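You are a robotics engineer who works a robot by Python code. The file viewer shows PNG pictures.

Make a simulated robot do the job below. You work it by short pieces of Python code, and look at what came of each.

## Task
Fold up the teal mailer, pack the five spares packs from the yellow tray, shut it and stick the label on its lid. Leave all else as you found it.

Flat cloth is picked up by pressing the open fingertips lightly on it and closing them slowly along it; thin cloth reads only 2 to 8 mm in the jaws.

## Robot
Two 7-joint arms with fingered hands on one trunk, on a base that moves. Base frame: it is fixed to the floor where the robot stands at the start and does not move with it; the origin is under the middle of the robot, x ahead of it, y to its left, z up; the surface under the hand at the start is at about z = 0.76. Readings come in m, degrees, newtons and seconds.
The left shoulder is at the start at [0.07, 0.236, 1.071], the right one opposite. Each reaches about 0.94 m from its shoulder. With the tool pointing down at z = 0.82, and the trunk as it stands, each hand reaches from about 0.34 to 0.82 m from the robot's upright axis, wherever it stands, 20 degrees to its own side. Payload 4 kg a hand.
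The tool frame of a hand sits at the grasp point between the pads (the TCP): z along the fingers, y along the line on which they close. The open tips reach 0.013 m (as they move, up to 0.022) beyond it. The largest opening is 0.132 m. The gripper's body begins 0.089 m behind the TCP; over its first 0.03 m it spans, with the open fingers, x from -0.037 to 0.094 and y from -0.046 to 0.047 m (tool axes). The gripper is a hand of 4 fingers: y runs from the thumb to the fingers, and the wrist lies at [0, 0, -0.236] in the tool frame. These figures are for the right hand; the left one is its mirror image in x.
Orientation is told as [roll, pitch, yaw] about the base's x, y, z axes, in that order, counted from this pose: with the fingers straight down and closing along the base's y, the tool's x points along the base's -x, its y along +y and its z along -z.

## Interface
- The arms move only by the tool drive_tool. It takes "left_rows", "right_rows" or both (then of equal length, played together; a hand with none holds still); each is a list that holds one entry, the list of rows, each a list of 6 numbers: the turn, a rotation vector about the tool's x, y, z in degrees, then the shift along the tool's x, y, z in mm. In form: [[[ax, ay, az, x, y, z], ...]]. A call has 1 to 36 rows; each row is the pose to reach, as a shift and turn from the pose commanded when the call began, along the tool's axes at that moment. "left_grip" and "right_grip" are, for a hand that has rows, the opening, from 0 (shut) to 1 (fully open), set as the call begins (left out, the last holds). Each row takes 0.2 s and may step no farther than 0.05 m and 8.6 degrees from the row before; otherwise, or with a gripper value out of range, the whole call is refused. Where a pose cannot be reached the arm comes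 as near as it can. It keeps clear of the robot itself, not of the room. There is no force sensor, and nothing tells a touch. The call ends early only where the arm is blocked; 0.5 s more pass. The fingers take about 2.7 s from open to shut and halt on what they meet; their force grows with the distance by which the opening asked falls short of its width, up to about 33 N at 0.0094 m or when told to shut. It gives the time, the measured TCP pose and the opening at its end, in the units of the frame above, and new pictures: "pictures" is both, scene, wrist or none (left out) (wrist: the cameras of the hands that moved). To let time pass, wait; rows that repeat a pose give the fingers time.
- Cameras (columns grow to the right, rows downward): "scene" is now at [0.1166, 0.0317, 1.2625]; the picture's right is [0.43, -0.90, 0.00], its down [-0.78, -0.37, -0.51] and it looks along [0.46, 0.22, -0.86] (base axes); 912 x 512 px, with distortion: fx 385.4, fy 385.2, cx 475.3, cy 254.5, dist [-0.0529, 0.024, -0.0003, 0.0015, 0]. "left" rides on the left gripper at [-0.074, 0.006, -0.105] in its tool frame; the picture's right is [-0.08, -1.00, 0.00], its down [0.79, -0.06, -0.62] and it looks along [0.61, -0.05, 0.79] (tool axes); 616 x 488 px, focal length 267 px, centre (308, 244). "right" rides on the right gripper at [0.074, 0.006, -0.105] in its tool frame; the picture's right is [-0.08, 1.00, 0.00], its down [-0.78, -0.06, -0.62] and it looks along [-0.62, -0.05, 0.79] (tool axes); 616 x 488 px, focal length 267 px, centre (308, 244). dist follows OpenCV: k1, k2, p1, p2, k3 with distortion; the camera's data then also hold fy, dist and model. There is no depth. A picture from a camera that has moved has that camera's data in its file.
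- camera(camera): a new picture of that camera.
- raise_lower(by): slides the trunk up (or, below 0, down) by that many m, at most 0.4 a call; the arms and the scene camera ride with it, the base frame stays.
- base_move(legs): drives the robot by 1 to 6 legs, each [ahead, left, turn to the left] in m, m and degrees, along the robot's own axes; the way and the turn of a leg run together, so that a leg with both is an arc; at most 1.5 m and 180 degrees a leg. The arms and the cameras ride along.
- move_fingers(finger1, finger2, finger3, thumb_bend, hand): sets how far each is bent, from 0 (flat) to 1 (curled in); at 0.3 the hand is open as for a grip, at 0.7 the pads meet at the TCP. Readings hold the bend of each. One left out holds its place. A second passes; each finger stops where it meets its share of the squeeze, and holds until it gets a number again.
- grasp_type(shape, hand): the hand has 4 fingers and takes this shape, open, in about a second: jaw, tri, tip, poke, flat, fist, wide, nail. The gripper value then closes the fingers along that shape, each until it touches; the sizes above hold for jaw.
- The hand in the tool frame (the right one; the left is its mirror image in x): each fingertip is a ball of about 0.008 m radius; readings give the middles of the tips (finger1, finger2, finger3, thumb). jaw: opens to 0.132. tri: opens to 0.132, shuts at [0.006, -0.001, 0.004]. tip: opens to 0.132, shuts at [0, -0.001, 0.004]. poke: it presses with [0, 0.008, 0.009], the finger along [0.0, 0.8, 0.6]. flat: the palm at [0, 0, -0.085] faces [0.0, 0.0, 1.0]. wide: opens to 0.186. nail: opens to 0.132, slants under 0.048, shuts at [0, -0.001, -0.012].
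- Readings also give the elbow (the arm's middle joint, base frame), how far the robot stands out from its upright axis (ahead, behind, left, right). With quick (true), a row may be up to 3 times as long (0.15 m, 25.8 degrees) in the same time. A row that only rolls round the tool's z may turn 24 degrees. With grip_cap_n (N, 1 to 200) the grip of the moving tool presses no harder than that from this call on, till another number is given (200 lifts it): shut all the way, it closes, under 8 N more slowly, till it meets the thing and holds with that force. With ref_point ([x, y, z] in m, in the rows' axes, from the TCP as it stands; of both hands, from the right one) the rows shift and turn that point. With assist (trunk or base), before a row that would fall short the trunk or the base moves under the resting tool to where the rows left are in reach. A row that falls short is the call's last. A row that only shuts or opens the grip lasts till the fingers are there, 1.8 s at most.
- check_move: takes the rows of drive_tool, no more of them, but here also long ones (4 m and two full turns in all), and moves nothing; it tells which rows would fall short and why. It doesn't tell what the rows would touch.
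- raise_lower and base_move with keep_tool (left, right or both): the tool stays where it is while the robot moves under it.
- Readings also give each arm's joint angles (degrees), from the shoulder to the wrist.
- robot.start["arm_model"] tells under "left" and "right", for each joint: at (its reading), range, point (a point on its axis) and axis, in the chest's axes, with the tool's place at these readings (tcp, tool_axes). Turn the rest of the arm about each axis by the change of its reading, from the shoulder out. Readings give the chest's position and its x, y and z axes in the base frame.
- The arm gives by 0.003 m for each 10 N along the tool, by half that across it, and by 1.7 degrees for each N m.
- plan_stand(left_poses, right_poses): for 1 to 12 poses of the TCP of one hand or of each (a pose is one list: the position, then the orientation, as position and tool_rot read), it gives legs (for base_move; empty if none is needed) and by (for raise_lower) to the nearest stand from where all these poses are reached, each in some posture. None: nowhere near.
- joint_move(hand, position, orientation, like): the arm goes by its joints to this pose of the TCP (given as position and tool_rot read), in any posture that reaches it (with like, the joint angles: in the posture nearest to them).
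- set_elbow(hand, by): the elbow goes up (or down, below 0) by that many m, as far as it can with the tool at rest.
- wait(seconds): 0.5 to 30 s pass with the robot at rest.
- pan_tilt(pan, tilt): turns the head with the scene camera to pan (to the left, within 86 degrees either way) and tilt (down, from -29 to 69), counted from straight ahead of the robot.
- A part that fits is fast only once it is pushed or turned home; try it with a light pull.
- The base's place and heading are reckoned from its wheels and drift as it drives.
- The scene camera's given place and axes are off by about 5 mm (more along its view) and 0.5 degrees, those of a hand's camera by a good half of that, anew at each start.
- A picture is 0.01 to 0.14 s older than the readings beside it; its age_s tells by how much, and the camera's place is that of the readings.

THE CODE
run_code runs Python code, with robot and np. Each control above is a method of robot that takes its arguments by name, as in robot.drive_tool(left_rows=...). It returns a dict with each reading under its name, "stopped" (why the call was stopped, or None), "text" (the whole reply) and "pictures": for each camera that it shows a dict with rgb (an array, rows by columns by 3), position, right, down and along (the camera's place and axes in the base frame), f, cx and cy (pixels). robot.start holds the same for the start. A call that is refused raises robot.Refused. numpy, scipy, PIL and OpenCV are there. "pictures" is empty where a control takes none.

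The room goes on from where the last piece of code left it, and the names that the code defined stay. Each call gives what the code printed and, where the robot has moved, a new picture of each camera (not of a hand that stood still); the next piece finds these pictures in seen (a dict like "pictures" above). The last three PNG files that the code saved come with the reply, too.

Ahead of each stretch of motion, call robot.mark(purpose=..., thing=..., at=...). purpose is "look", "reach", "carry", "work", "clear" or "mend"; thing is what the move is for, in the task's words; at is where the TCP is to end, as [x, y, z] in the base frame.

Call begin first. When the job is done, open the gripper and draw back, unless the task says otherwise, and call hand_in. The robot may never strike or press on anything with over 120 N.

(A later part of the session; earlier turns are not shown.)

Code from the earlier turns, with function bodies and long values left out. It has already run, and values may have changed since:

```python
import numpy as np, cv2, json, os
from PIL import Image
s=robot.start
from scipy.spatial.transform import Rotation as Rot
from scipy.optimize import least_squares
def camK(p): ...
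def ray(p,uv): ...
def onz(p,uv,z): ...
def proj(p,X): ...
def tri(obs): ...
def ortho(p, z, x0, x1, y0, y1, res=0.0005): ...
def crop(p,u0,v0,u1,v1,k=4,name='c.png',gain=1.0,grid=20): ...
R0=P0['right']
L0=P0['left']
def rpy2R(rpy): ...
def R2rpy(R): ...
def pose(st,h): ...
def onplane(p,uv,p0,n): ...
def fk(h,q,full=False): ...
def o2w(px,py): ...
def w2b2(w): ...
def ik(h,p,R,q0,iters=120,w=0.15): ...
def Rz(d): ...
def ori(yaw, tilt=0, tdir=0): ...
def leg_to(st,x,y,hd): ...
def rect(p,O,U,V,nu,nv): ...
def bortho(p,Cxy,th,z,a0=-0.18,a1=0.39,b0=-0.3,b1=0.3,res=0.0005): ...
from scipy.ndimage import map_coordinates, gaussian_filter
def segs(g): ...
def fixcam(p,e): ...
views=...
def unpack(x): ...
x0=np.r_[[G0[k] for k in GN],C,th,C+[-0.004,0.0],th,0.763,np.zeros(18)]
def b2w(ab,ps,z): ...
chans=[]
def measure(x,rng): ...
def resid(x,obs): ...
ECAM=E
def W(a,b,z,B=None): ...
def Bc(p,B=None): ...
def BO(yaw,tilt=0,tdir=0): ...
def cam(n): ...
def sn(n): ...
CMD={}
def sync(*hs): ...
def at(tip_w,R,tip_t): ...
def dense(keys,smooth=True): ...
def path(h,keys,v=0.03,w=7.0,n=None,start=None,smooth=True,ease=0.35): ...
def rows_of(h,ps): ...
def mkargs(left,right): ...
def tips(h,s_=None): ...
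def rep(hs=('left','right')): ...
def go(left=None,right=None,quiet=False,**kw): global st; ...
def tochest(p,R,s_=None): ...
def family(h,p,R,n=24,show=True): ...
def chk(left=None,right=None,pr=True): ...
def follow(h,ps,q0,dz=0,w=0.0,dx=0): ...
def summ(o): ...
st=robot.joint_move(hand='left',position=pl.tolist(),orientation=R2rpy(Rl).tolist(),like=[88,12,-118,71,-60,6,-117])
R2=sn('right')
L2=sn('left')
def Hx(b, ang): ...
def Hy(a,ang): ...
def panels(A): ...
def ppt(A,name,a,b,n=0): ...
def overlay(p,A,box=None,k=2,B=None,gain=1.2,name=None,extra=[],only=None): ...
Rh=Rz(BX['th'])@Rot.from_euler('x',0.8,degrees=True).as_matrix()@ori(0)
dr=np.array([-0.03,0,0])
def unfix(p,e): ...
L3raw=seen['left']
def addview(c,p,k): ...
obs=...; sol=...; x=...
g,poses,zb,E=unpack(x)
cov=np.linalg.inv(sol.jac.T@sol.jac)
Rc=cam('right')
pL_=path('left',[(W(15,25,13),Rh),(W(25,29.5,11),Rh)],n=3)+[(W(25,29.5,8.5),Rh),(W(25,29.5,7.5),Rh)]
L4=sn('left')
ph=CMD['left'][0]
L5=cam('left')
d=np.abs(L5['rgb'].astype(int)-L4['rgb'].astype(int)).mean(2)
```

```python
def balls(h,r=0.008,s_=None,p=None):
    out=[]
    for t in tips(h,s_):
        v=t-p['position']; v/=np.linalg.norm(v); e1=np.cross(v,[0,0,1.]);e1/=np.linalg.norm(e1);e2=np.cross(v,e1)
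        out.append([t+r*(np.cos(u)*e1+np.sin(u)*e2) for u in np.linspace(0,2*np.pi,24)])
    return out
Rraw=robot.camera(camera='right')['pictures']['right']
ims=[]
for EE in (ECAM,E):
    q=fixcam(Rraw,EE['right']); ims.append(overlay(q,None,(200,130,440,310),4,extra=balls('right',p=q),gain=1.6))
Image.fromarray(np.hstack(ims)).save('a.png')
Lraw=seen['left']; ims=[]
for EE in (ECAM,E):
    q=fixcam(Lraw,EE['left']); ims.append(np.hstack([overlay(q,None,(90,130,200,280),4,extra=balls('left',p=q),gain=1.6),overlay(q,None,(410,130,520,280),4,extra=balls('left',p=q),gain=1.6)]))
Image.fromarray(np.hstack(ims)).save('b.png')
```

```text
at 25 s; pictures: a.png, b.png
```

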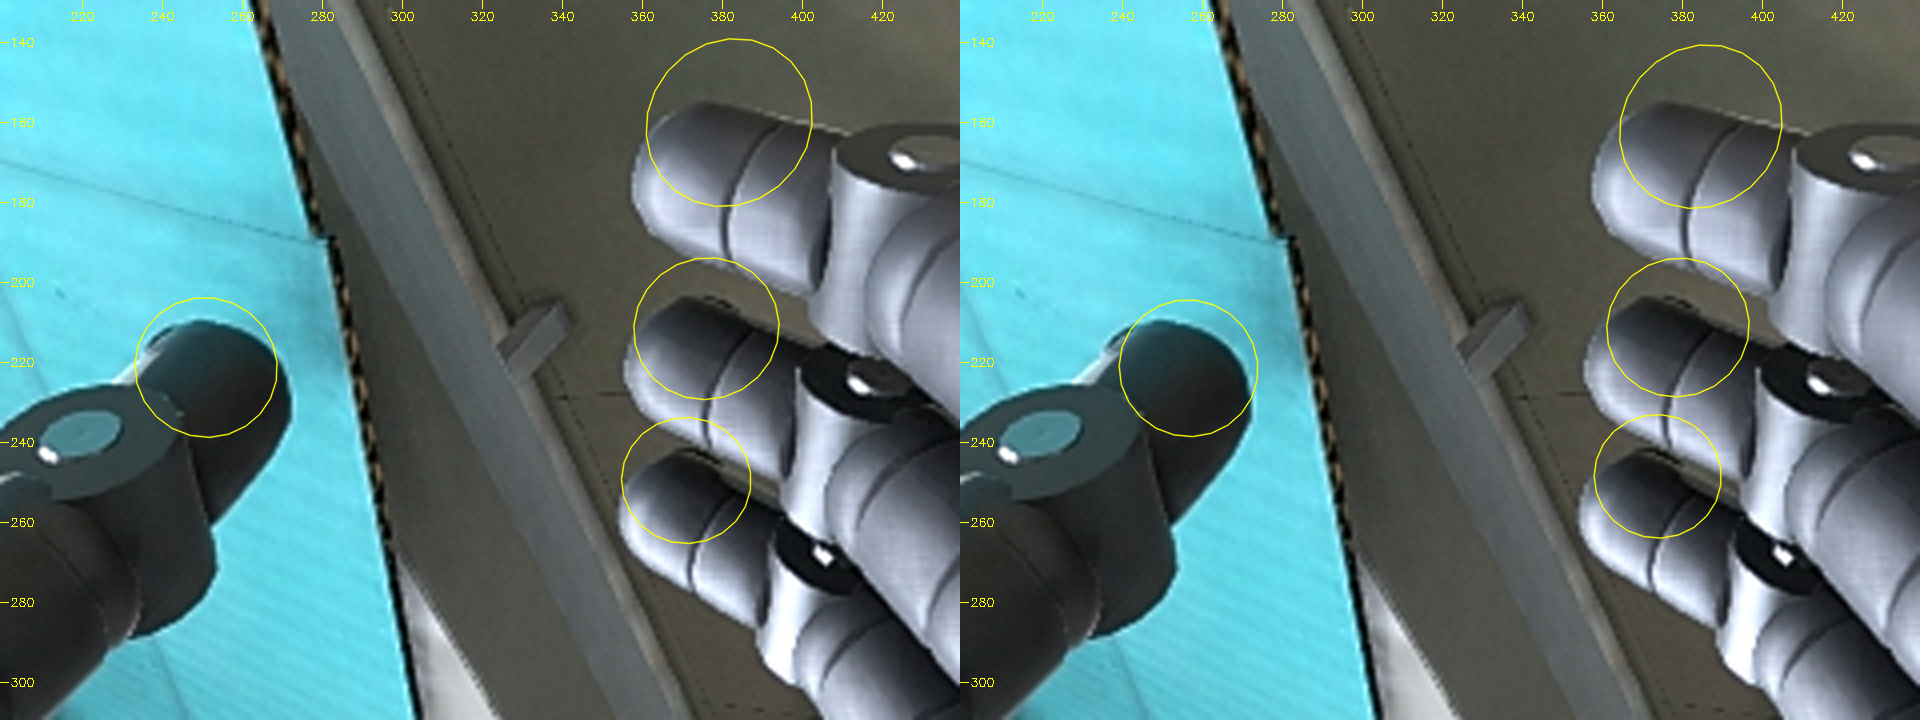

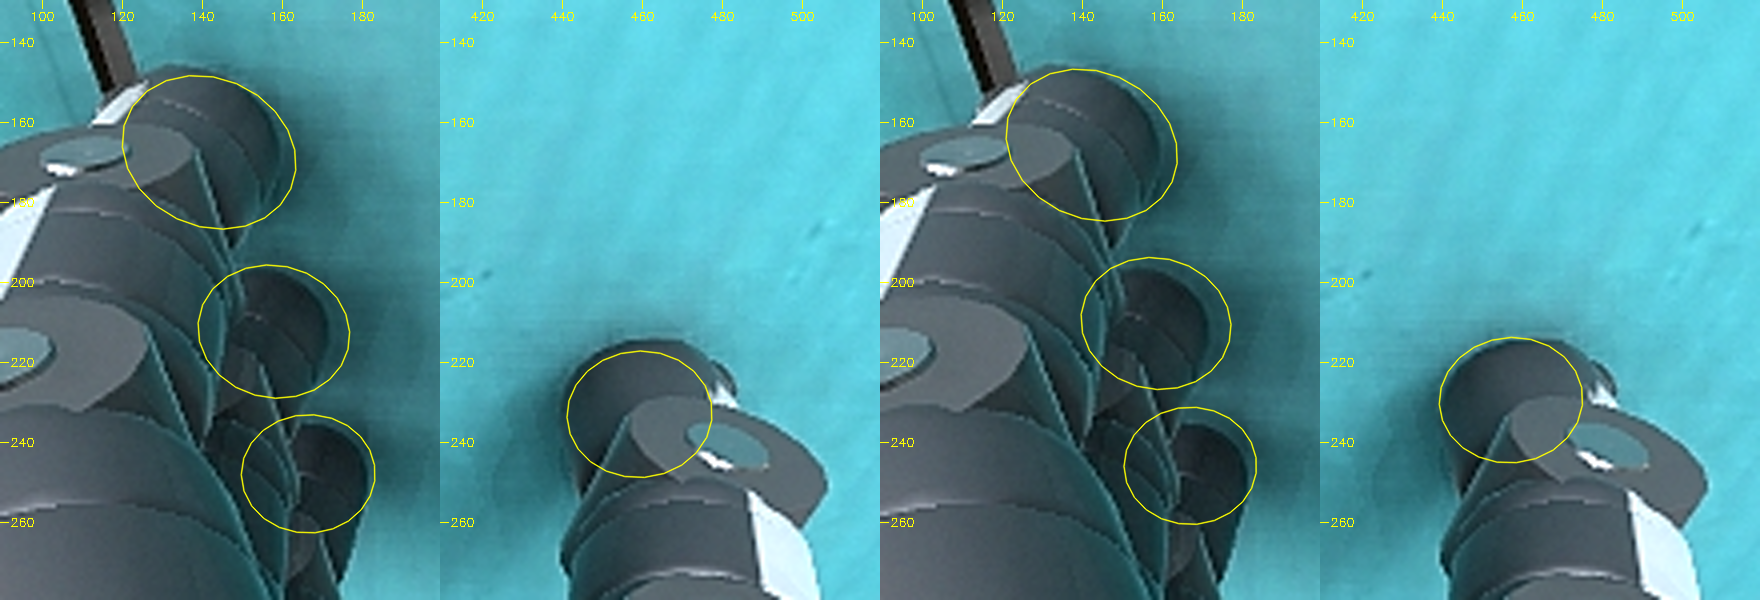

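```python
tipobs=[('right',Rraw,tips('right'),[(377,176),(372.5,221),(370,257),(253,229)]),
        ('left',L0,tips('left',s),[(139,165),(154,211),(166,249),(460,232)])]
NV=len(views)
def resid2(y,obs):
    x=y[:44]; V=y[44:].reshape(NV,6)
    g,poses,z,E=unpack(x); sg=segs(g); out=[]
    for vi,(c,p,k) in enumerate(views):
        ob=[o for o in obs if o[0]==vi]
        if not ob: continue
        q=fixcam(p,E[c]+V[vi])
        A=np.array([np.array(sg[o[1]][0])+o[2]*(np.array(sg[o[1]][1])-sg[o[1]][0]) for o in ob]); D=np.array([np.array(sg[o[1]][1],float)-sg[o[1]][0] for o in ob]); D/=np.linalg.norm(D,axis=1)[:,None]
        u0=proj(q,b2w(A,poses[k],z)); u1=proj(q,b2w(A+D,poses[k],z)); t=u1-u0; t/=np.linalg.norm(t,axis=1)[:,None]
        d=np.array([o[3] for o in ob])-u0; out.append((d[:,0]*t[:,1]-d[:,1]*t[:,0])/0.5)
    for c,p,T,uv in tipobs: out.append(((proj(fixcam(p,E[c]),T)-uv)/2.0).ravel())
    pri=np.r_[(x[:19]-x0[:19])/4,(z-0.763)/0.0005,E['scene']/np.r_[0.004,0.004,0.006,[0.007]*3],E['right']/np.r_[0.003,0.003,0.005,[0.005]*3],E['left']/np.r_[0.003,0.003,0.005,[0.005]*3]]
    sv=np.array([[0.0005]*3+[0.0015]*3 if v[0]=='scene' else [0.0015]*3+[0.003]*3 for v in views])
    return np.r_[np.concatenate(out),pri,(V/sv).ravel()]
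y=np.r_[x,np.zeros(NV*6)]
sol=least_squares(resid2,y,args=(obs,),loss='soft_l1',x_scale=np.r_[np.ones(19),.001,.001,.1,.001,.001,.1,np.ones(19+NV*6)*.001]); y=sol.x
g,poses,zb,E3=unpack(y[:44]); print({k:round(float(v),1) for k,v in g.items()},poses,zb); print(E3); print(y[44:].reshape(NV,6)*1000)
for c,p,T,uv in tipobs: print(c,(proj(fixcam(p,E3[c]),T)-uv).round(1).tolist(),(proj(p,T)-uv).round(1).tolist())
q=fixcam(R0,E3['right']); Image.fromarray(np.hstack([overlay(q,None,(120,130,230,280),4,extra=balls('right',p=q,s_=s),gain=1.8),overlay(q,None,(420,130,530,280),4,extra=balls('right',p=q,s_=s),gain=1.8)])).save('a.png')
```

```text
{'Lb': 120.0, 'Da': 78.6, 'Le': 116.9, 'Hb': 72.6, 'Hf': 73.1, 'Dl': 153.7, 'Ll': 108.9, 'Tk': 66.5, 'Lt': 104.6, 'Wg': 63.6, 'Ee': 74.6, 'Ho': 73.0, 'St': 6.8, 'Hi': 70.8, 'Di': 73.6, 's0': 111.6, 's1': 116.0, 'sa0': 24.7, 'sa1': 57.0} [array([  0.4179,   0.1478, -23.1208]), array([  0.4145,   0.1494, -23.3637])] 0.7631159034210636
{'scene': array([ 0.0054, -0.0011, -0.0007,  0.0056,  0.003 , -0.0035]), 'right': array([-0.0022, -0.0021,  0.0067, -0.0006,  0.0004,  0.0031]), 'left': array([-0.0001,  0.0023,  0.0033,  0.002 , -0.0022, -0.0026])}
[[-0.1762 -0.0518  0.0558 -0.5867  0.9567 -0.3023]
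 [-0.4934  0.7529  1.4373  0.6996  0.8057 -0.4505]
 [ 1.0734  0.0413  0.5751  0.607  -0.9214 -0.1841]
 [ 0.0857 -0.0371 -0.0917  0.1392  0.5283 -0.0101]
 [-0.0136  0.0347  0.0115  0.1892 -0.0218  0.1103]
 [ 0.0339  0.0415  0.0011  0.3745 -0.3999 -0.1151]
 [-1.1516  0.8547  0.1381 -0.1578  0.9507  1.876 ]
 [ 0.421   0.4354 -0.2789  0.3202 -0.096  -1.3522]
 [ 0.1147 -0.0033  0.0176  0.0565 -0.8987  0.1688]
 [-1.5357 -1.4346  0.191  -0.5374 -0.3945  0.4253]
 [-0.6029  1.65    1.4099  0.7955 -0.8481 -0.4668]
 [-0.3545 -0.1677  0.0498 -0.3108  0.7594  0.7006]]
right [[2.4, -4.9], [1.6, -0.8], [-0.6, -0.4], [-1.6, 0.8]] [[-7.2, -5.9], [-6.5, -4.2], [-7.6, -5.2], [-3.4, -2.7]]
left [[0.4, 0.5], [-0.8, -0.2], [-0.0, -0.6], [0.5, 1.6]] [[5.9, 8.2], [3.7, 5.6], [3.6, 3.7], [-2.6, 7.3]]
at 25 s; pictures: a.png
```

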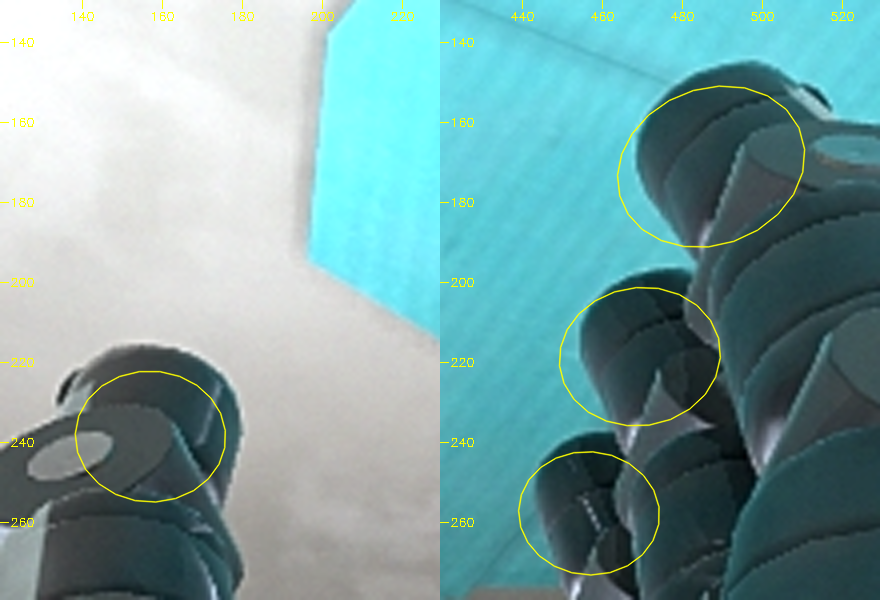

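```python
tipobs.append(('right',R0,tips('right',s),[(490,165),(472,213),(459,253),(160,232)]))
sol=least_squares(resid2,y,args=(obs,),loss='soft_l1',x_scale=np.r_[np.ones(19),.001,.001,.1,.001,.001,.1,np.ones(19+NV*6)*.001]); y=sol.x
g,poses,zb,ECAM=unpack(y[:44]); print(poses,zb,ECAM)
G=dict(g)
Da,Lb,Le,Ll=G['Da'],G['Lb'],G['Le'],G['Ll']; a1=Da+G['Hb'];a2=a1+G['Dl'];a3=a2+G['Tk'];b1=Lb+G['Ho'];b2=b1+G['St'];b3=b2+G['Hi'];af=Da+G['Hf'];be=Le+G['Ee'];bw=Ll+G['Wg']
BX=dict(c=poses[1][:2].copy(),th=poses[1][2],z=0.763)
def fit(obs,A,free,pose_free=True,pr=True,B=None,zfree=False):
    # obs: (picture, panel, (a,b) or ((a,b),(a,b)) for a line, (u,v))
    B0=dict(B or BX); A=dict(A)
    def un(v):
        Bn=dict(c=B0['c']+v[:2]*0.001,th=B0['th']+v[2],z=B0['z']+v[3]*0.001); An=dict(A); An.update(zip(free,v[4:])); return Bn,An
    def f(v):
        Bn,An=un(v); Pn=panels(An); r=[]
        for p,nm,ab,uv in obs:
            T=Pn[nm][0]; pt=lambda q:proj(p,W(*(T@np.array([q[0],q[1],q[2] if len(q)>2 else 0,1.]))[:3],B=Bn))[0]
            if np.ndim(ab[0])==0: r+=list(pt(ab)-uv)
            else:
                q0,q1=np.array(ab[0],float),np.array(ab[1],float); U=np.array([pt(q0+t*(q1-q0)) for t in np.linspace(0,1,5)])
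                i=min(3,np.argmin(np.linalg.norm((U[:-1]+U[1:])/2-uv,axis=1))); t=U[i+1]-U[i];t/=np.linalg.norm(t); d=np.array(uv)-U[i]; r.append(d[0]*t[1]-d[1]*t[0])
        return np.r_[r,v[:3]/(np.array([30,30,15.]) if pose_free else 1e-3),v[3]/(20 if zfree else 1e-3),(v[4:]-[A.get(k,0) for k in free])/100]
    so=least_squares(f,np.r_[0,0,0,0,[A.get(k,0) for k in free]].astype(float),loss='soft_l1'); Bn,An=un(so.x)
    if pr: print('shift(box mm)',np.round(Rz(B0['th'])[:2,:2].T@so.x[:2],1),'dth',round(so.x[2],2),'dz',round(so.x[3],1),{k:round(float(An[k]),1) for k in free},'res',np.round(so.fun[:-4-len(free)],1))
    return Bn,An
Rc=fixcam(Rraw,ECAM['right']); Sc=cam('scene'); Lc=cam('left')
for uv in [(299,273),(350,355),(412,455)]: print('edge R',Bc(onz(Rc,uv,0.761)),onz(Rc,uv,0.761))
for uv in [(276,436.5),(470,351),(640,275)]: print('edge S',Bc(onz(Sc,uv,0.761)),onz(Sc,uv,0.761))
overlay(Rc,{},(100,60,440,420),3,name='a.png',gain=1.3); overlay(Sc,{},(280,140,620,380),4,name='b.png')
```

```text
[array([  0.4184,   0.1476, -23.1507]), array([  0.415 ,   0.149 , -23.3909])] 0.7631863473464493 {'scene': array([ 0.0054, -0.0013, -0.0008,  0.0054,  0.0026, -0.0039]), 'right': array([-0.0028, -0.0008,  0.0074, -0.0005,  0.0012,  0.0023]), 'left': array([-0.    ,  0.0023,  0.003 ,  0.0018, -0.0021, -0.0029])}
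edge R [-155.6892  -58.6237   -2.    ] [0.2488 0.1571 0.761 ]
edge R [-191.0523   15.039    -2.    ] [0.2456 0.2387 0.761 ]
edge R [-259.3657  158.0009   -2.    ] [0.2397 0.397  0.761 ]
edge S [-312.976   290.3371   -2.    ] [0.243  0.5398 0.761 ]
edge S [-163.253  -43.803   -2.   ] [0.2478 0.1737 0.761 ]
edge S [  -0.2892 -411.767    -2.    ] [ 0.2513 -0.2288  0.761 ]
at 25 s; pictures: a.png, b.png
```

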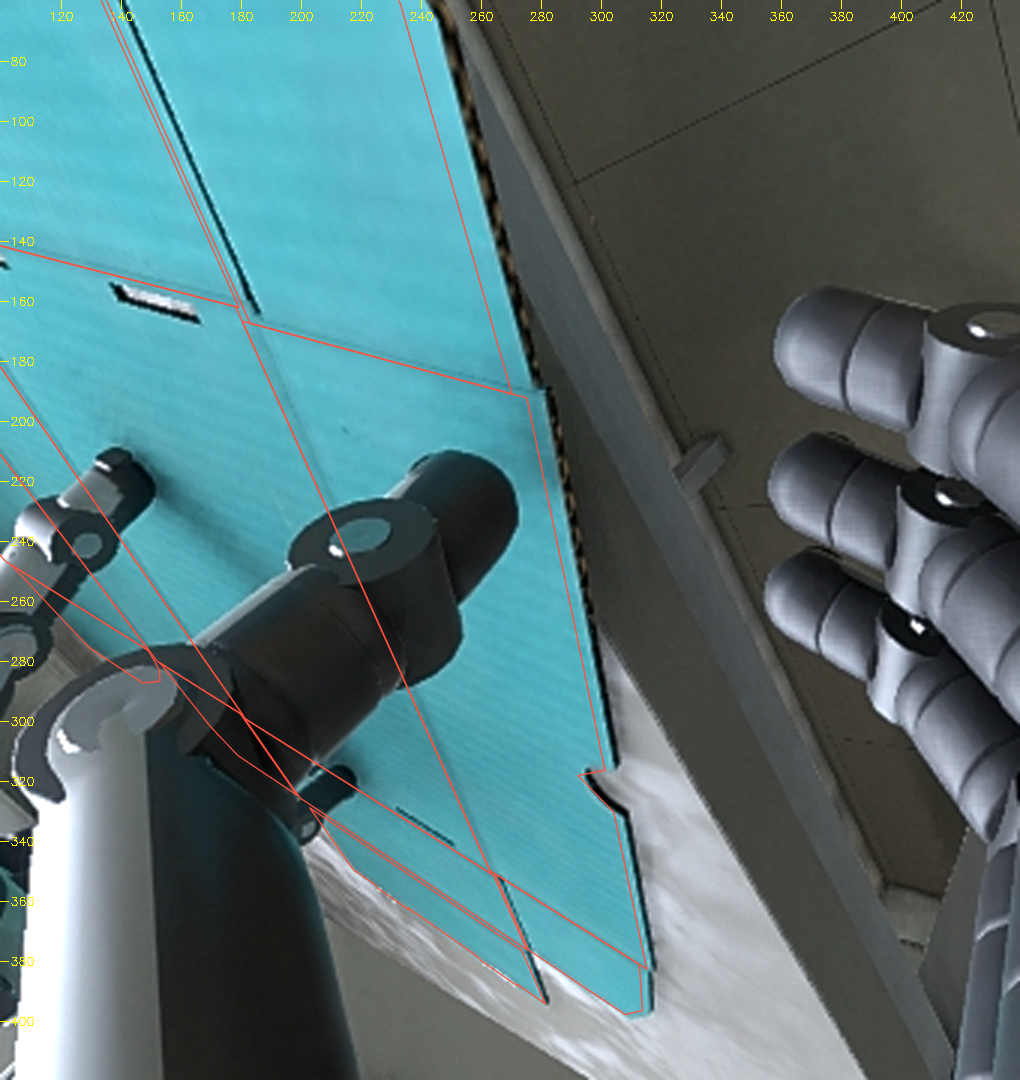

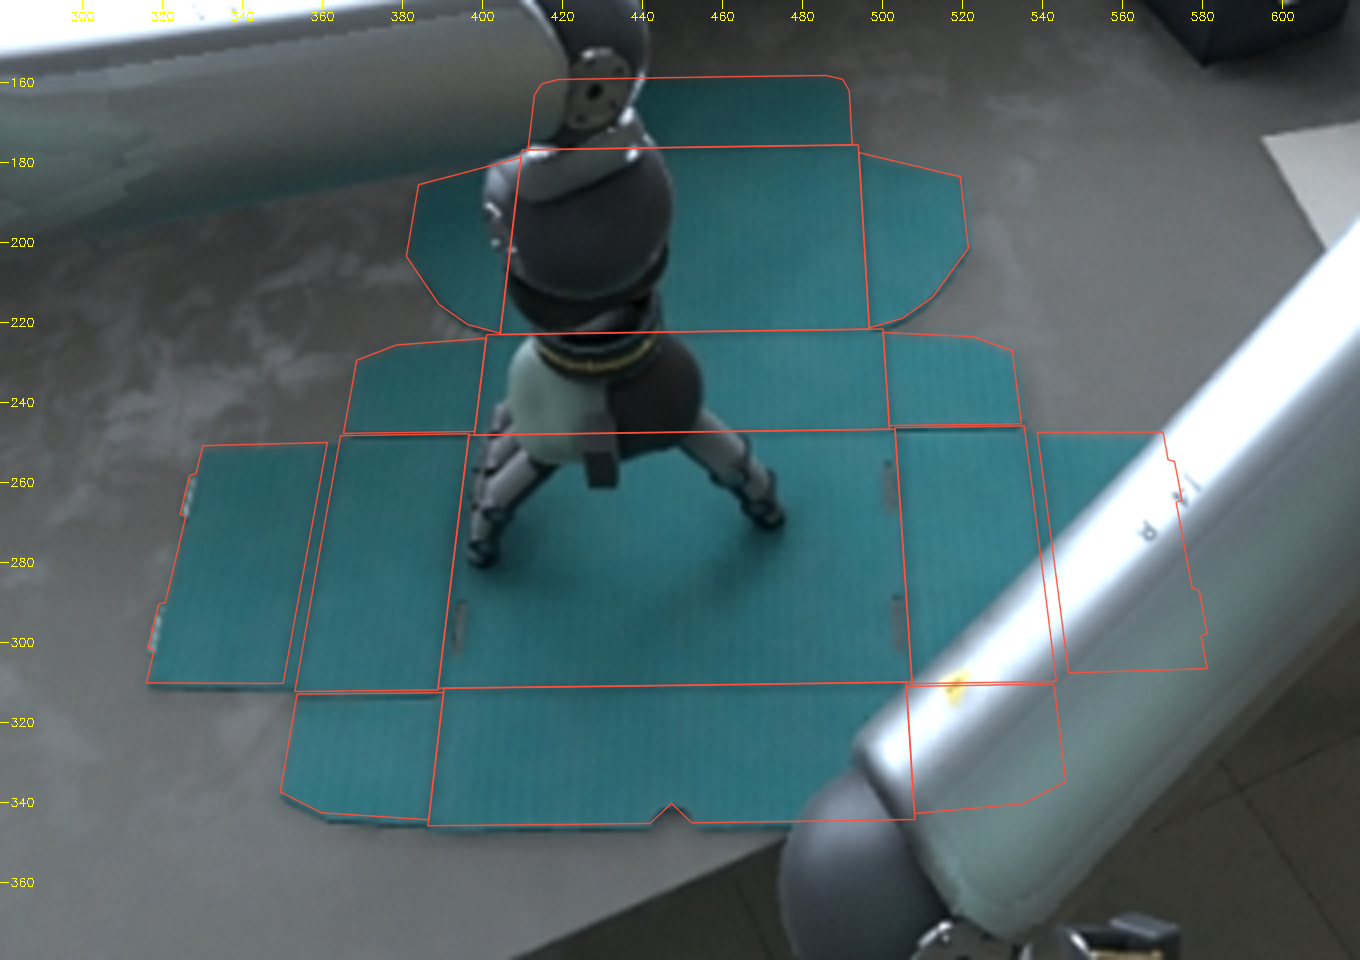

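```python
BX['c']=BX['c']+Rz(BX['th'])[:2,:2]@np.array([-0.0015,-0.001])
sync('right')
F3=np.array([-0.023,0.028,0.005])
def fw(phi,rho,b,off=10):
    f=np.radians(phi); return W(-Da-rho*np.cos(f)-off*np.sin(f),b,rho*np.sin(f)-off*np.cos(f))
k1=[at(W(-165,-106,-18),BO(90,33,8),F3),at(W(-146.5,-106,-17),BO(90,33,8),F3)]
k2=[at(fw(ph_,rho,-106+db),BO(90,tl,8*(tl-15)/18),F3) for ph_,rho,tl,db in [(10,67.3,33,0),(20,64,33,0),(35,58,32,2),(60,54,28,6),(90,54,22,10),(110,54,19,10),(125,54,18,10)]]
pR_=path('right',k1,v=0.018,ease=0.6)+path('right',k2,v=0.012,start=k1[-1])
t=chk(None,pR_); assert 'every row' in t
robot.mark(purpose="work",thing="front wall of the teal mailer",at=k2[-1][0].tolist())
go(None,pR_)
rep(['left']); Lc=cam('left'); Sc=cam('scene')
overlay(Lc,dict(F=125),None,2,name='a.png')
```

```text
CHECK 0 19 every row is in reach
t 29.7 stopped None trunk 1.2713
right tcp(box) [ -34.  -119.5   65.3] err mm [-3.2 -0.5  2.1] deg [0.2 0.1 0.3] w 0.0401 bend [0.58, 0.59, 0.59, 0.58]
   tips [[-59.5, -143.5, 51.5], [-57.5, -119.7, 53.3], [-57.8, -96.0, 53.3], [-5.6, -119.6, 71.0]] q [88.7, 20.1, -114.8, 104.0, -62.3, -25.0, -9.3]
t 29.7 stopped None trunk 1.2713
left tcp(box) [19.2 27.1 11.9] err mm [1.1 0.4 4.4] deg [-0.3 -0.3  0.2] w 0.1315 bend [0.3, 0.3, 0.3, 0.3]
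   tips [[41.5, 102.0, 7.5], [19.3, 100.8, 7.8], [-4.2, 99.7, 7.4], [20.0, -48.3, 8.2]] q [77.7, 13.2, -104.3, 68.2, -69.9, -5.5, -123.3]
at 30 s; pictures: scene, right, a.png
```

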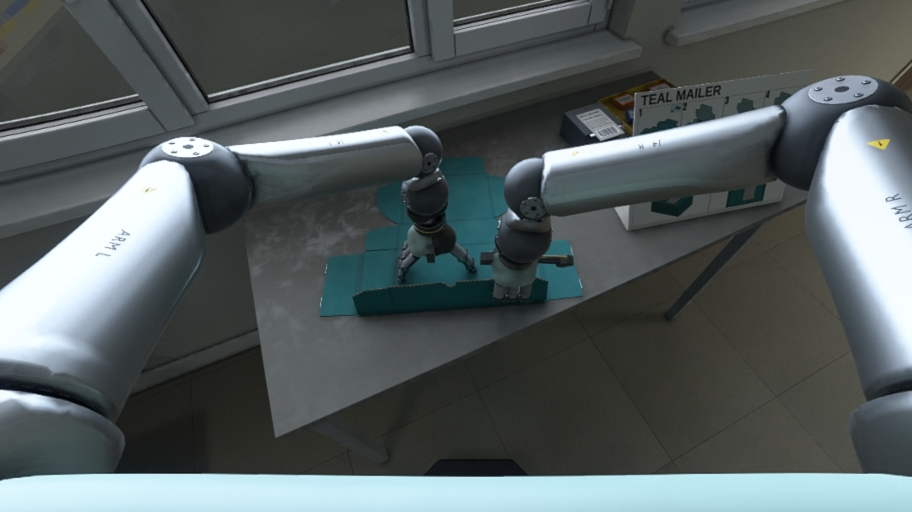

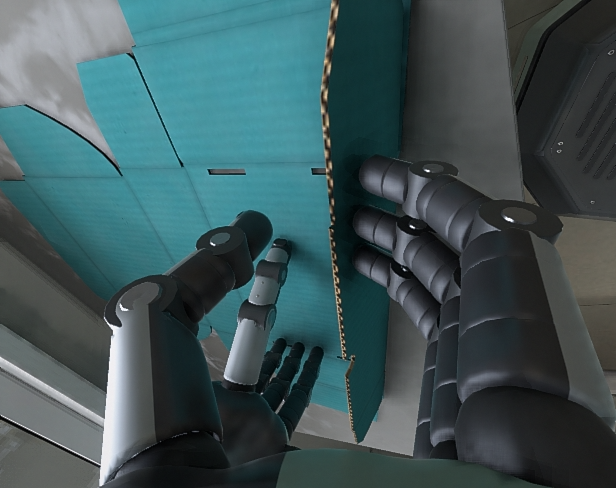

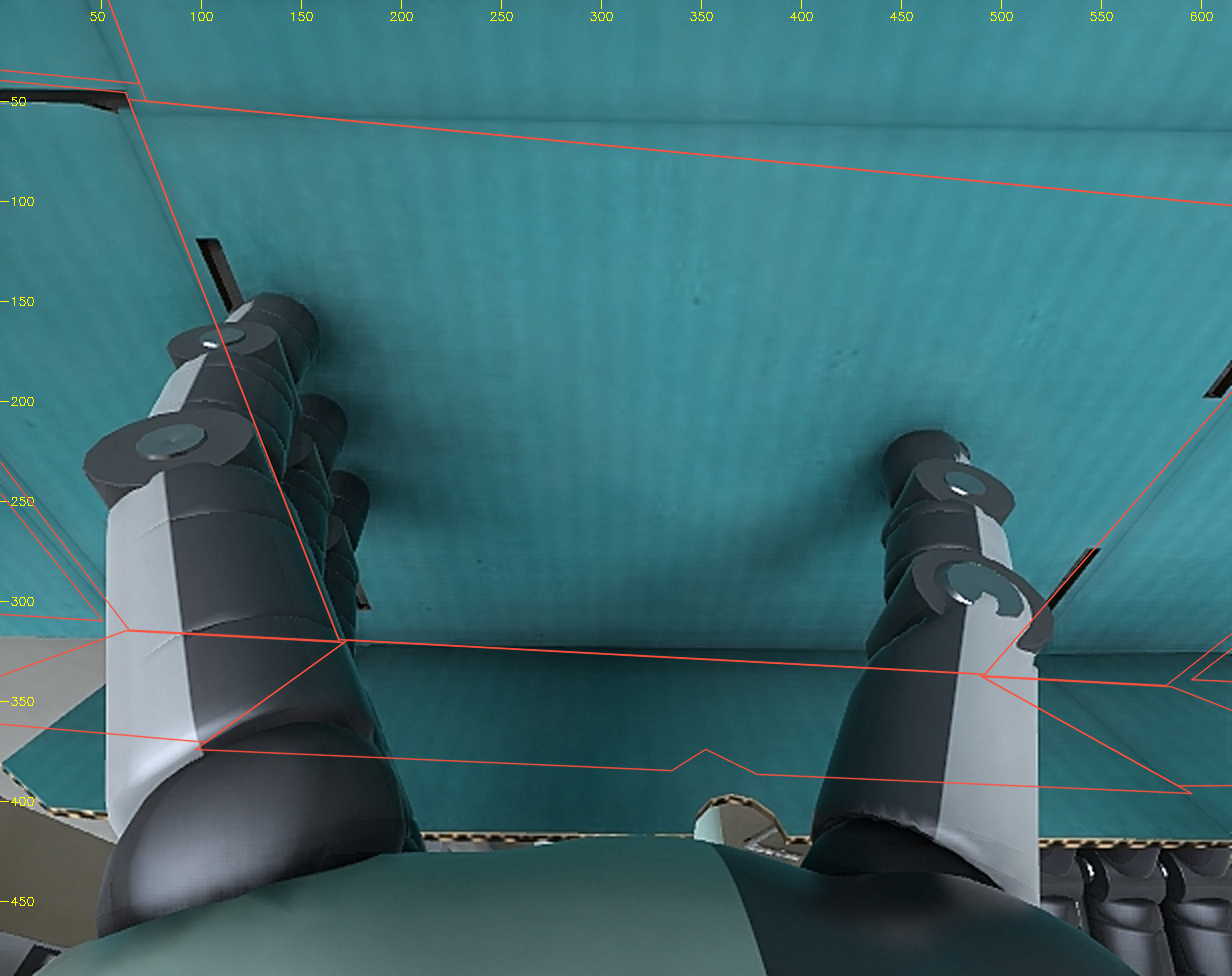

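```python
Rc=sn('right')
ob=[(Lc,'base',((Da,-100),(Da,100)),(300,60)),(Lc,'base',((Da,-100),(Da,100)),(600,64.5)),(Lc,'base',((Da,-100),(Da,100)),(100,57)),
(Lc,'base',((-Da,-100),(-Da,100)),(300,324.5)),(Lc,'base',(57,113.8),(103,119.5)),(Lc,'base',(24.7,-113.8),(609,197)),(Lc,'base',(-24.7,-113.8),(544,273.5)),
(Lc,'F',((-af,-100),(-af,100)),(250,417)),(Lc,'F',((-af,-100),(-af,100)),(420,419)),(Lc,'F',(-af+10,0),(365,398)),
(Rc,'base',(57,-113.8),(208,172)),(Rc,'base',(24.7,-113.8),(245,172)),(Rc,'F',((-af,-116),(-af,100)),(333,260)),(Rc,'F',((-af,-116),(-af,100)),(341,340))]
Bn,An=fit(ob,dict(F=110),['F'])
overlay(Lc,An,None,2,name='a.png',B=Bn);overlay(Rc,An,None,2,name='b.png',B=Bn);overlay(Sc,An,(280,140,620,380),4,name='c.png',B=Bn)
print(np.round([Bc(t,Bn) for t in tips('right')],1))
```

```text
shift(box mm) [ 6.2 -3.1] dth 3.96 dz 0.0 {'F': 109.1} res [ 0.5  0.8  0.4  1.7  2.   0.8 -6.7  0.8  1.8 -2.2  0.3  0.3 -0.1  1.3  2.7  0.3  2.4  0.2  0.4 -0.4]
[[ -75.2 -135.4   51.5]
 [ -71.6 -111.8   53.3]
 [ -70.3  -88.2   53.3]
 [ -19.9 -115.4   71. ]]
at 30 s; pictures: a.png, b.png, c.png
```

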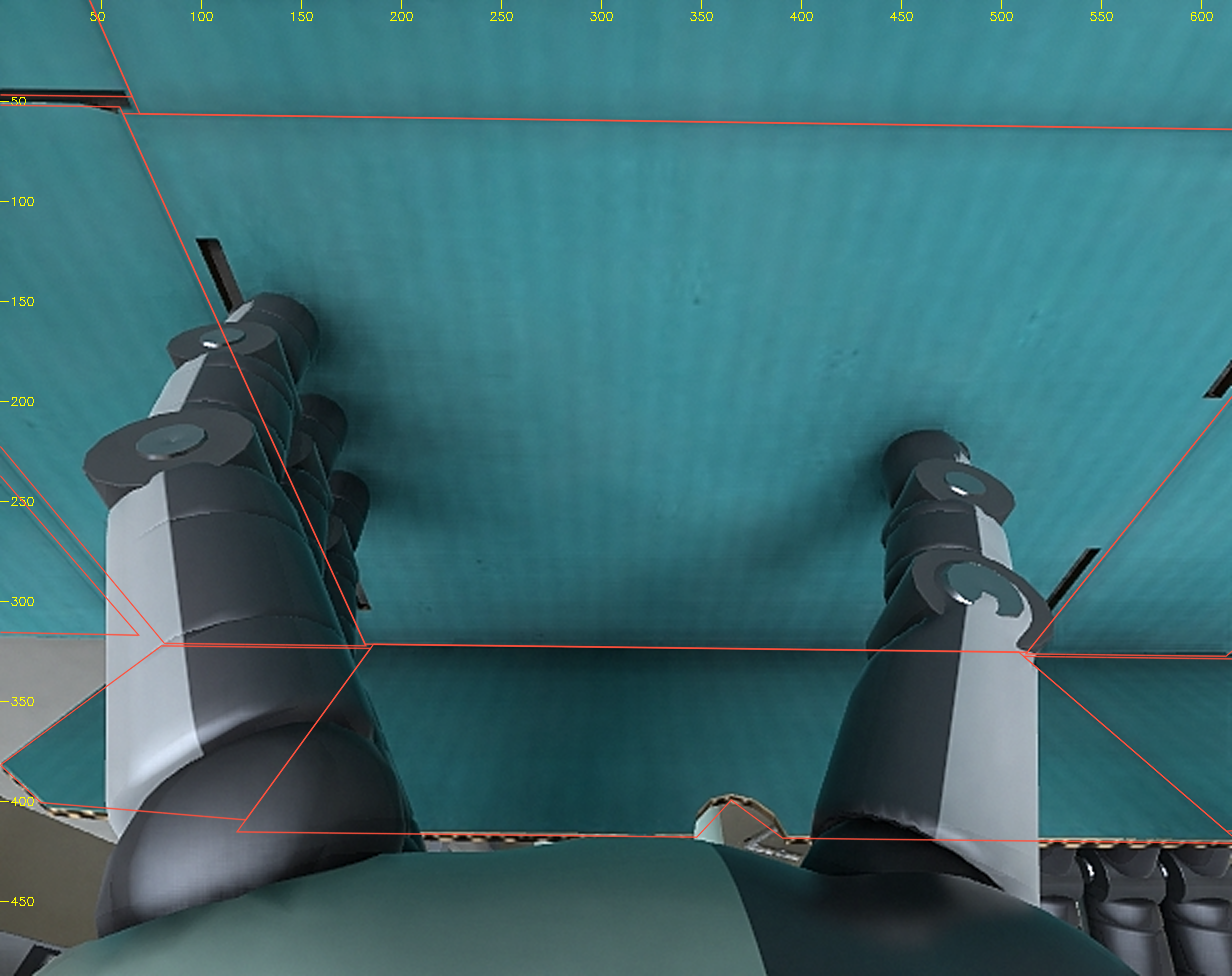

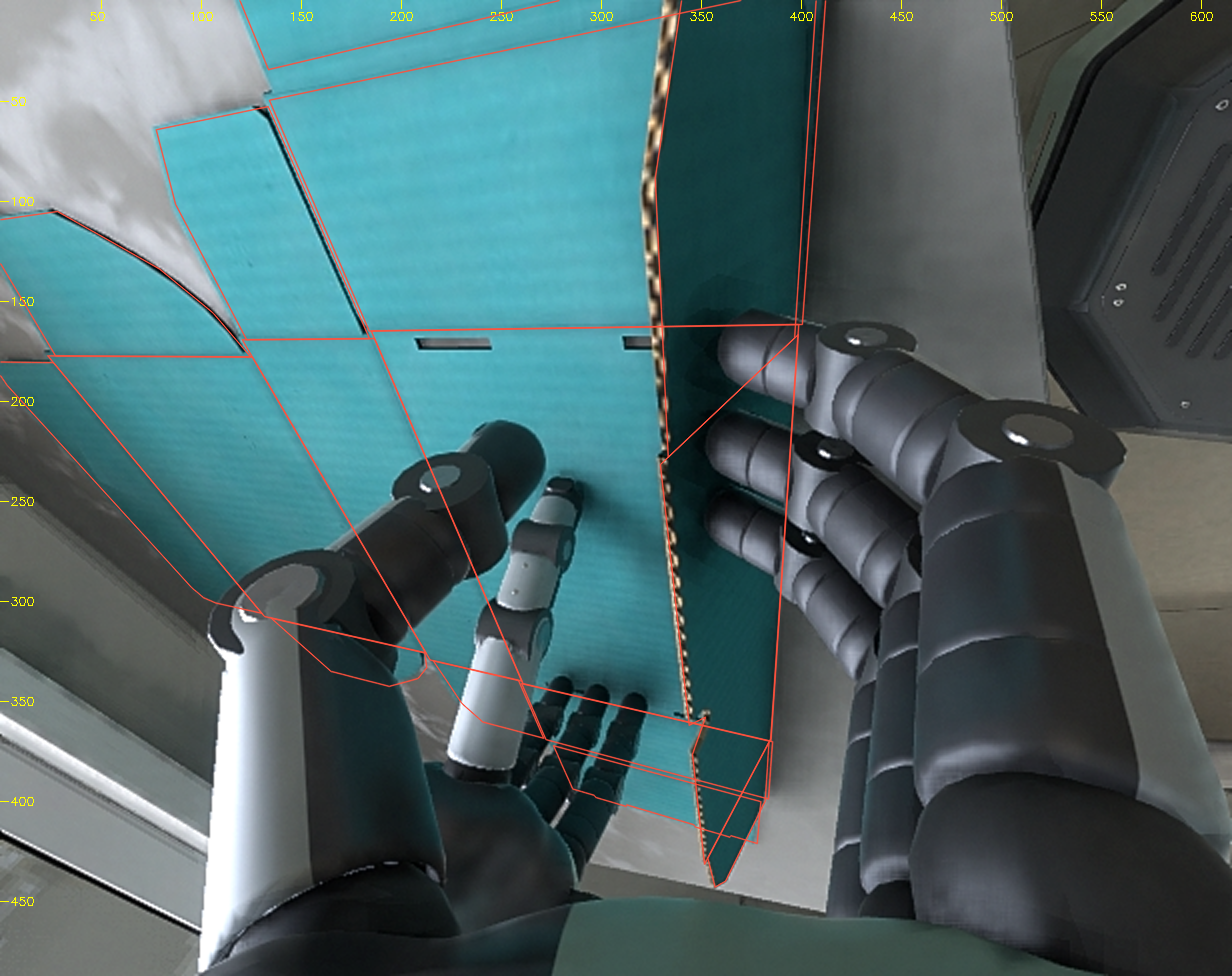

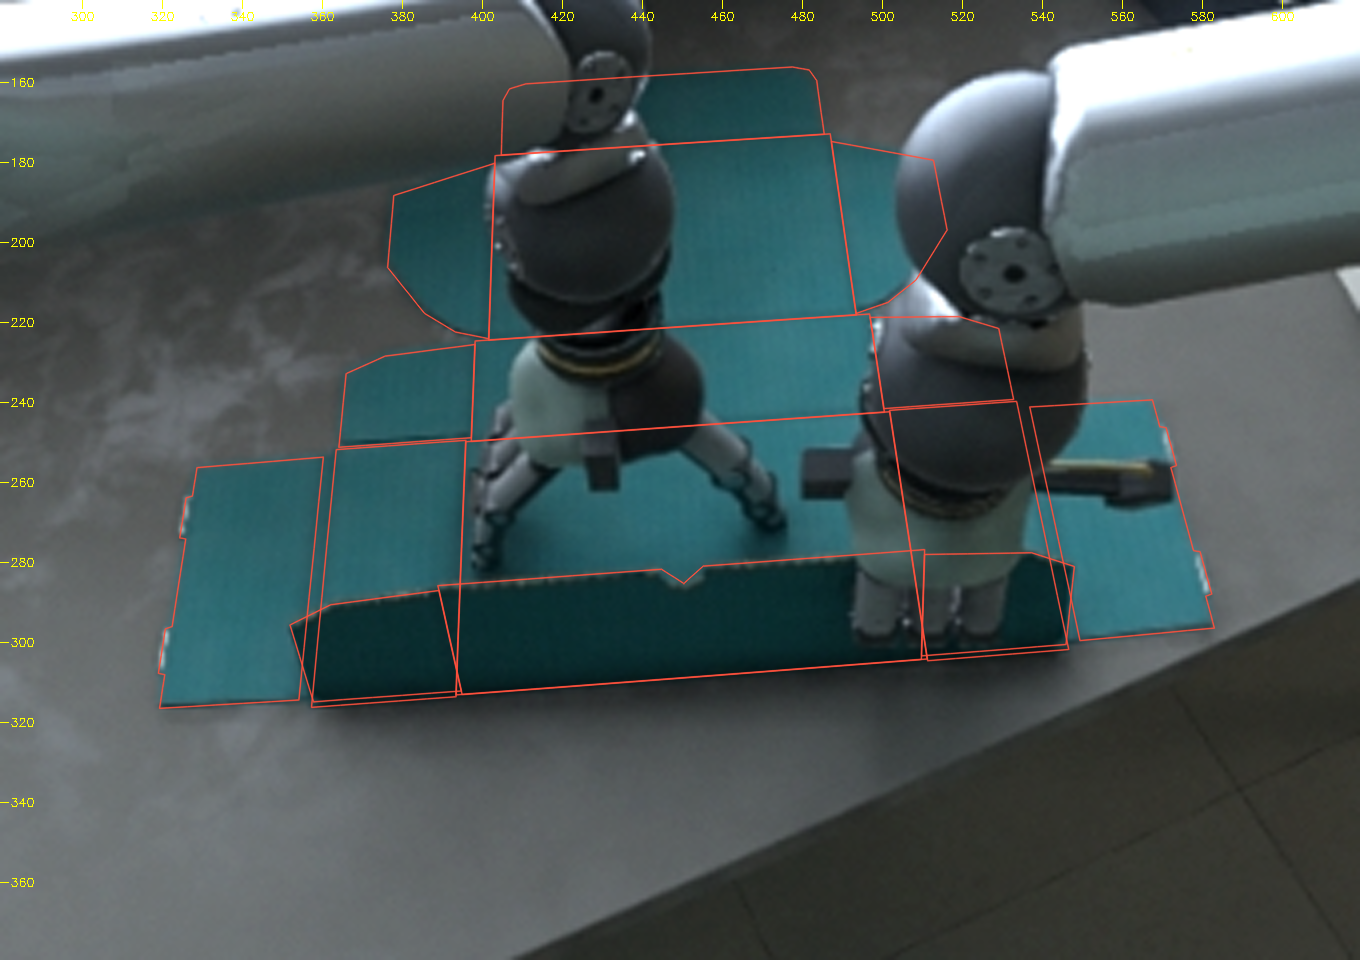

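```python
BX=Bn; A=dict(An)
k=[at(fw(90,54,-100),BO(90,20,0),F3),at(fw(62,52,-125),BO(90,22,0),F3)]
robot.mark(purpose="reach",thing="right front ear of the teal mailer",at=k[-1][0].tolist())
go(None,path('right',k,v=0.014))
Lc=cam('left'); Sc=sn('scene'); Rc=sn('right')
overlay(Rc,dict(F=80),None,2,name='a.png');overlay(Sc,dict(F=80),(280,200,620,380),4,name='b.png')
```

```text
t 31.8 stopped None trunk 1.2713
right tcp(box) [ -88.  -145.1   56.2] err mm [-0.3  2.9 -0.1] deg [-0.   0.1  0. ] w 0.0405 bend [0.58, 0.58, 0.58, 0.58]
   tips [[-112.7, -169.0, 40.9], [-111.8, -145.9, 41.3], [-111.9, -121.8, 40.8], [-60.2, -145.3, 63.8]] q [87.8, 26.6, -118.6, 115.4, -59.7, -35.8, -10.5]
at 32 s; pictures: scene, right, a.png, b.png
```

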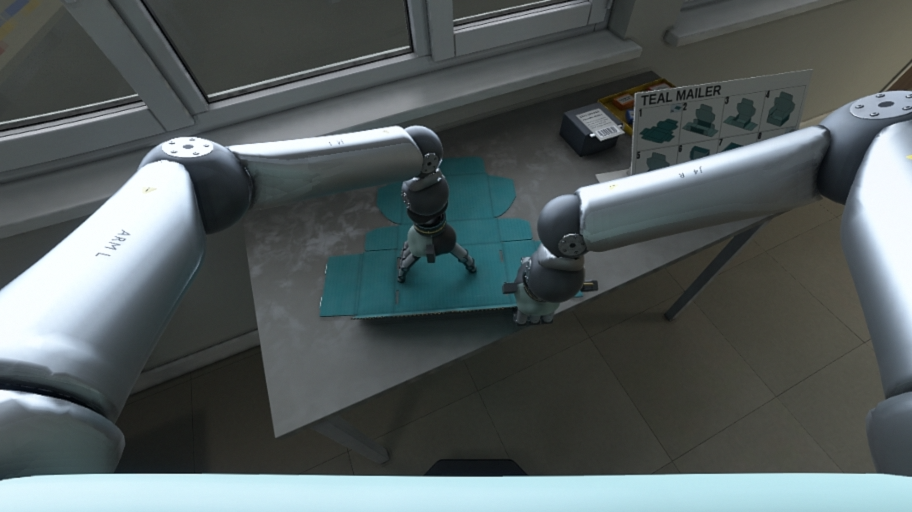

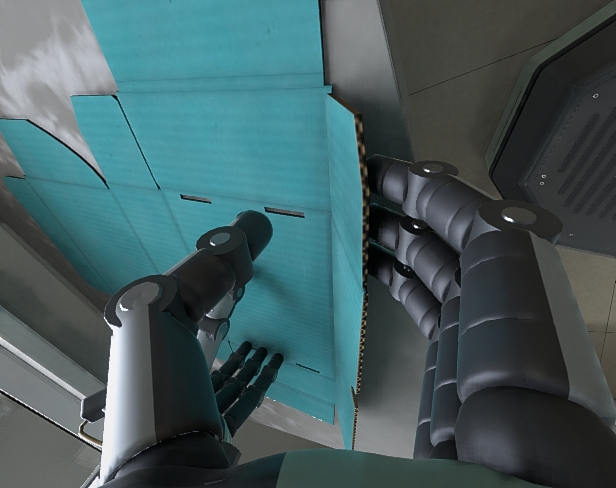

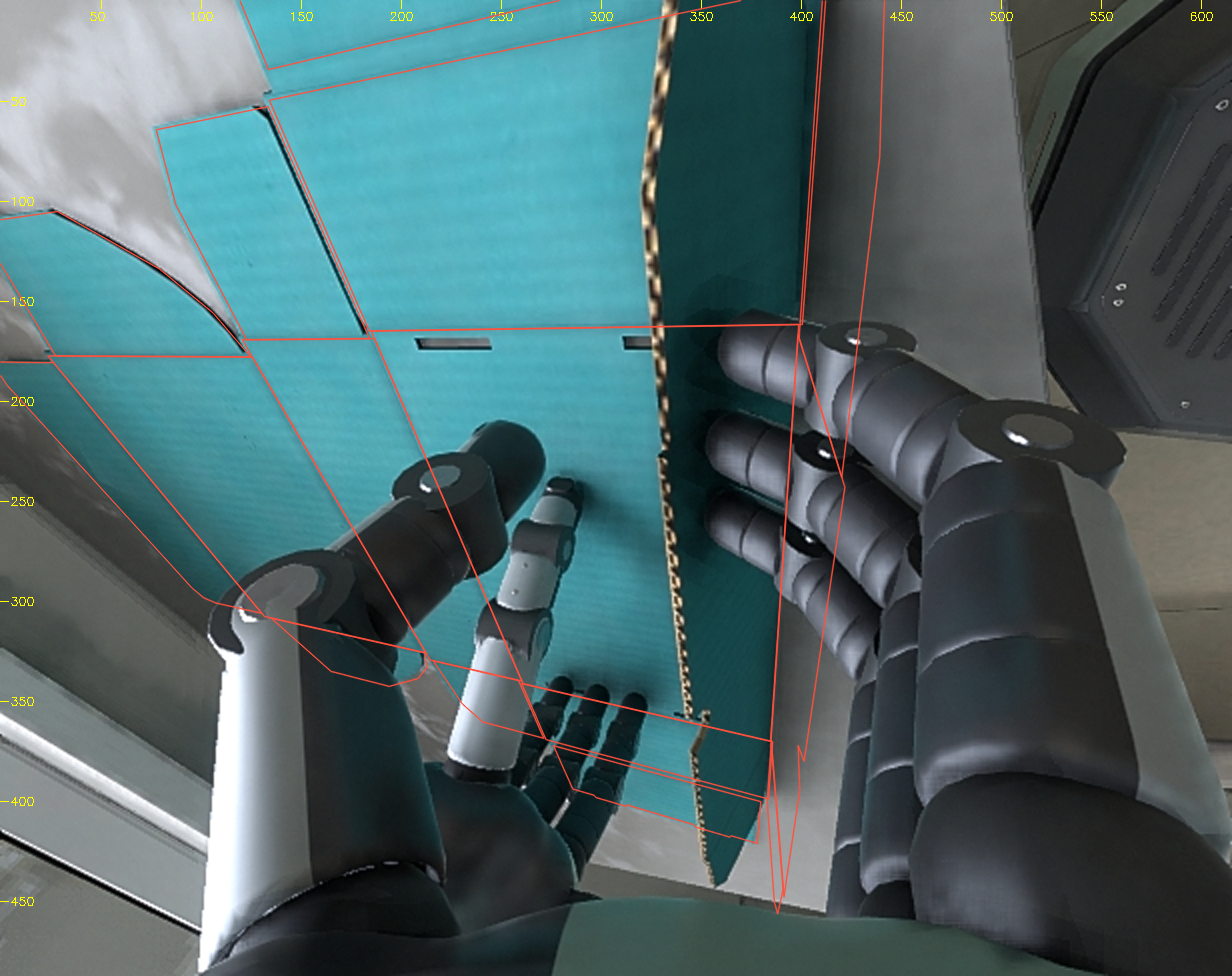

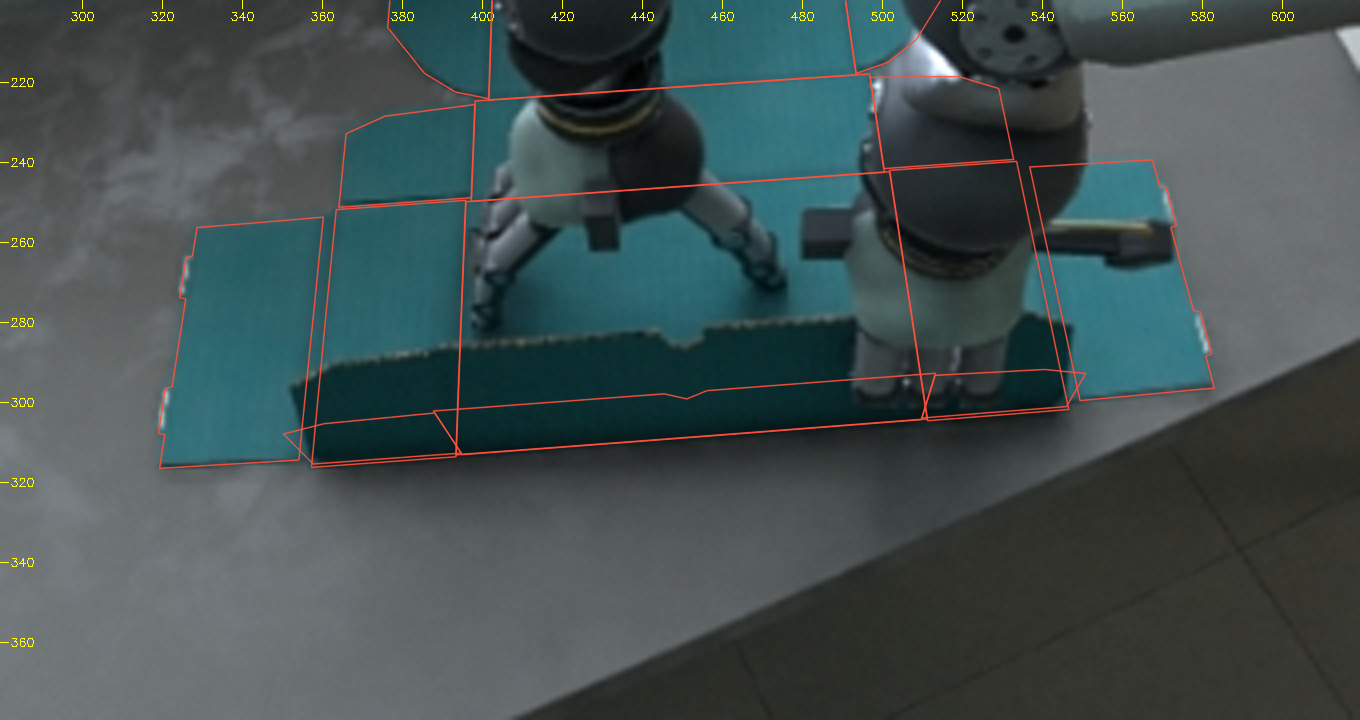

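```python
k=[at(fw(42,60,-125),BO(90,24,0),F3),at(fw(22,68,-125),BO(90,25,0),F3)]
robot.mark(purpose="clear",thing="front wall of the teal mailer",at=k[-1][0].tolist())
go(None,path('right',k,v=0.014))
Lc=cam('left'); Sc=cam('scene'); Rc=cam('right')
overlay(Rc,dict(F=45),None,2,name='a.png');overlay(Sc,dict(F=45),(280,200,620,380),4,name='b.png')
```

```text
t 33.1 stopped None trunk 1.2696
right tcp(box) [-121.8 -146.8   32.4] err mm [ 0.4  1.2 -0.2] deg [-0.2  0.1  0. ] w 0.0398 bend [0.58, 0.58, 0.58, 0.58]
   tips [[-145.6, -170.8, 15.9], [-144.7, -147.7, 16.2], [-143.3, -124.4, 15.0], [-94.4, -147.0, 41.5]] q [84.4, 25.9, -122.2, 119.4, -58.3, -45.8, -6.9]
at 33 s; pictures: scene, right, a.png, b.png
```

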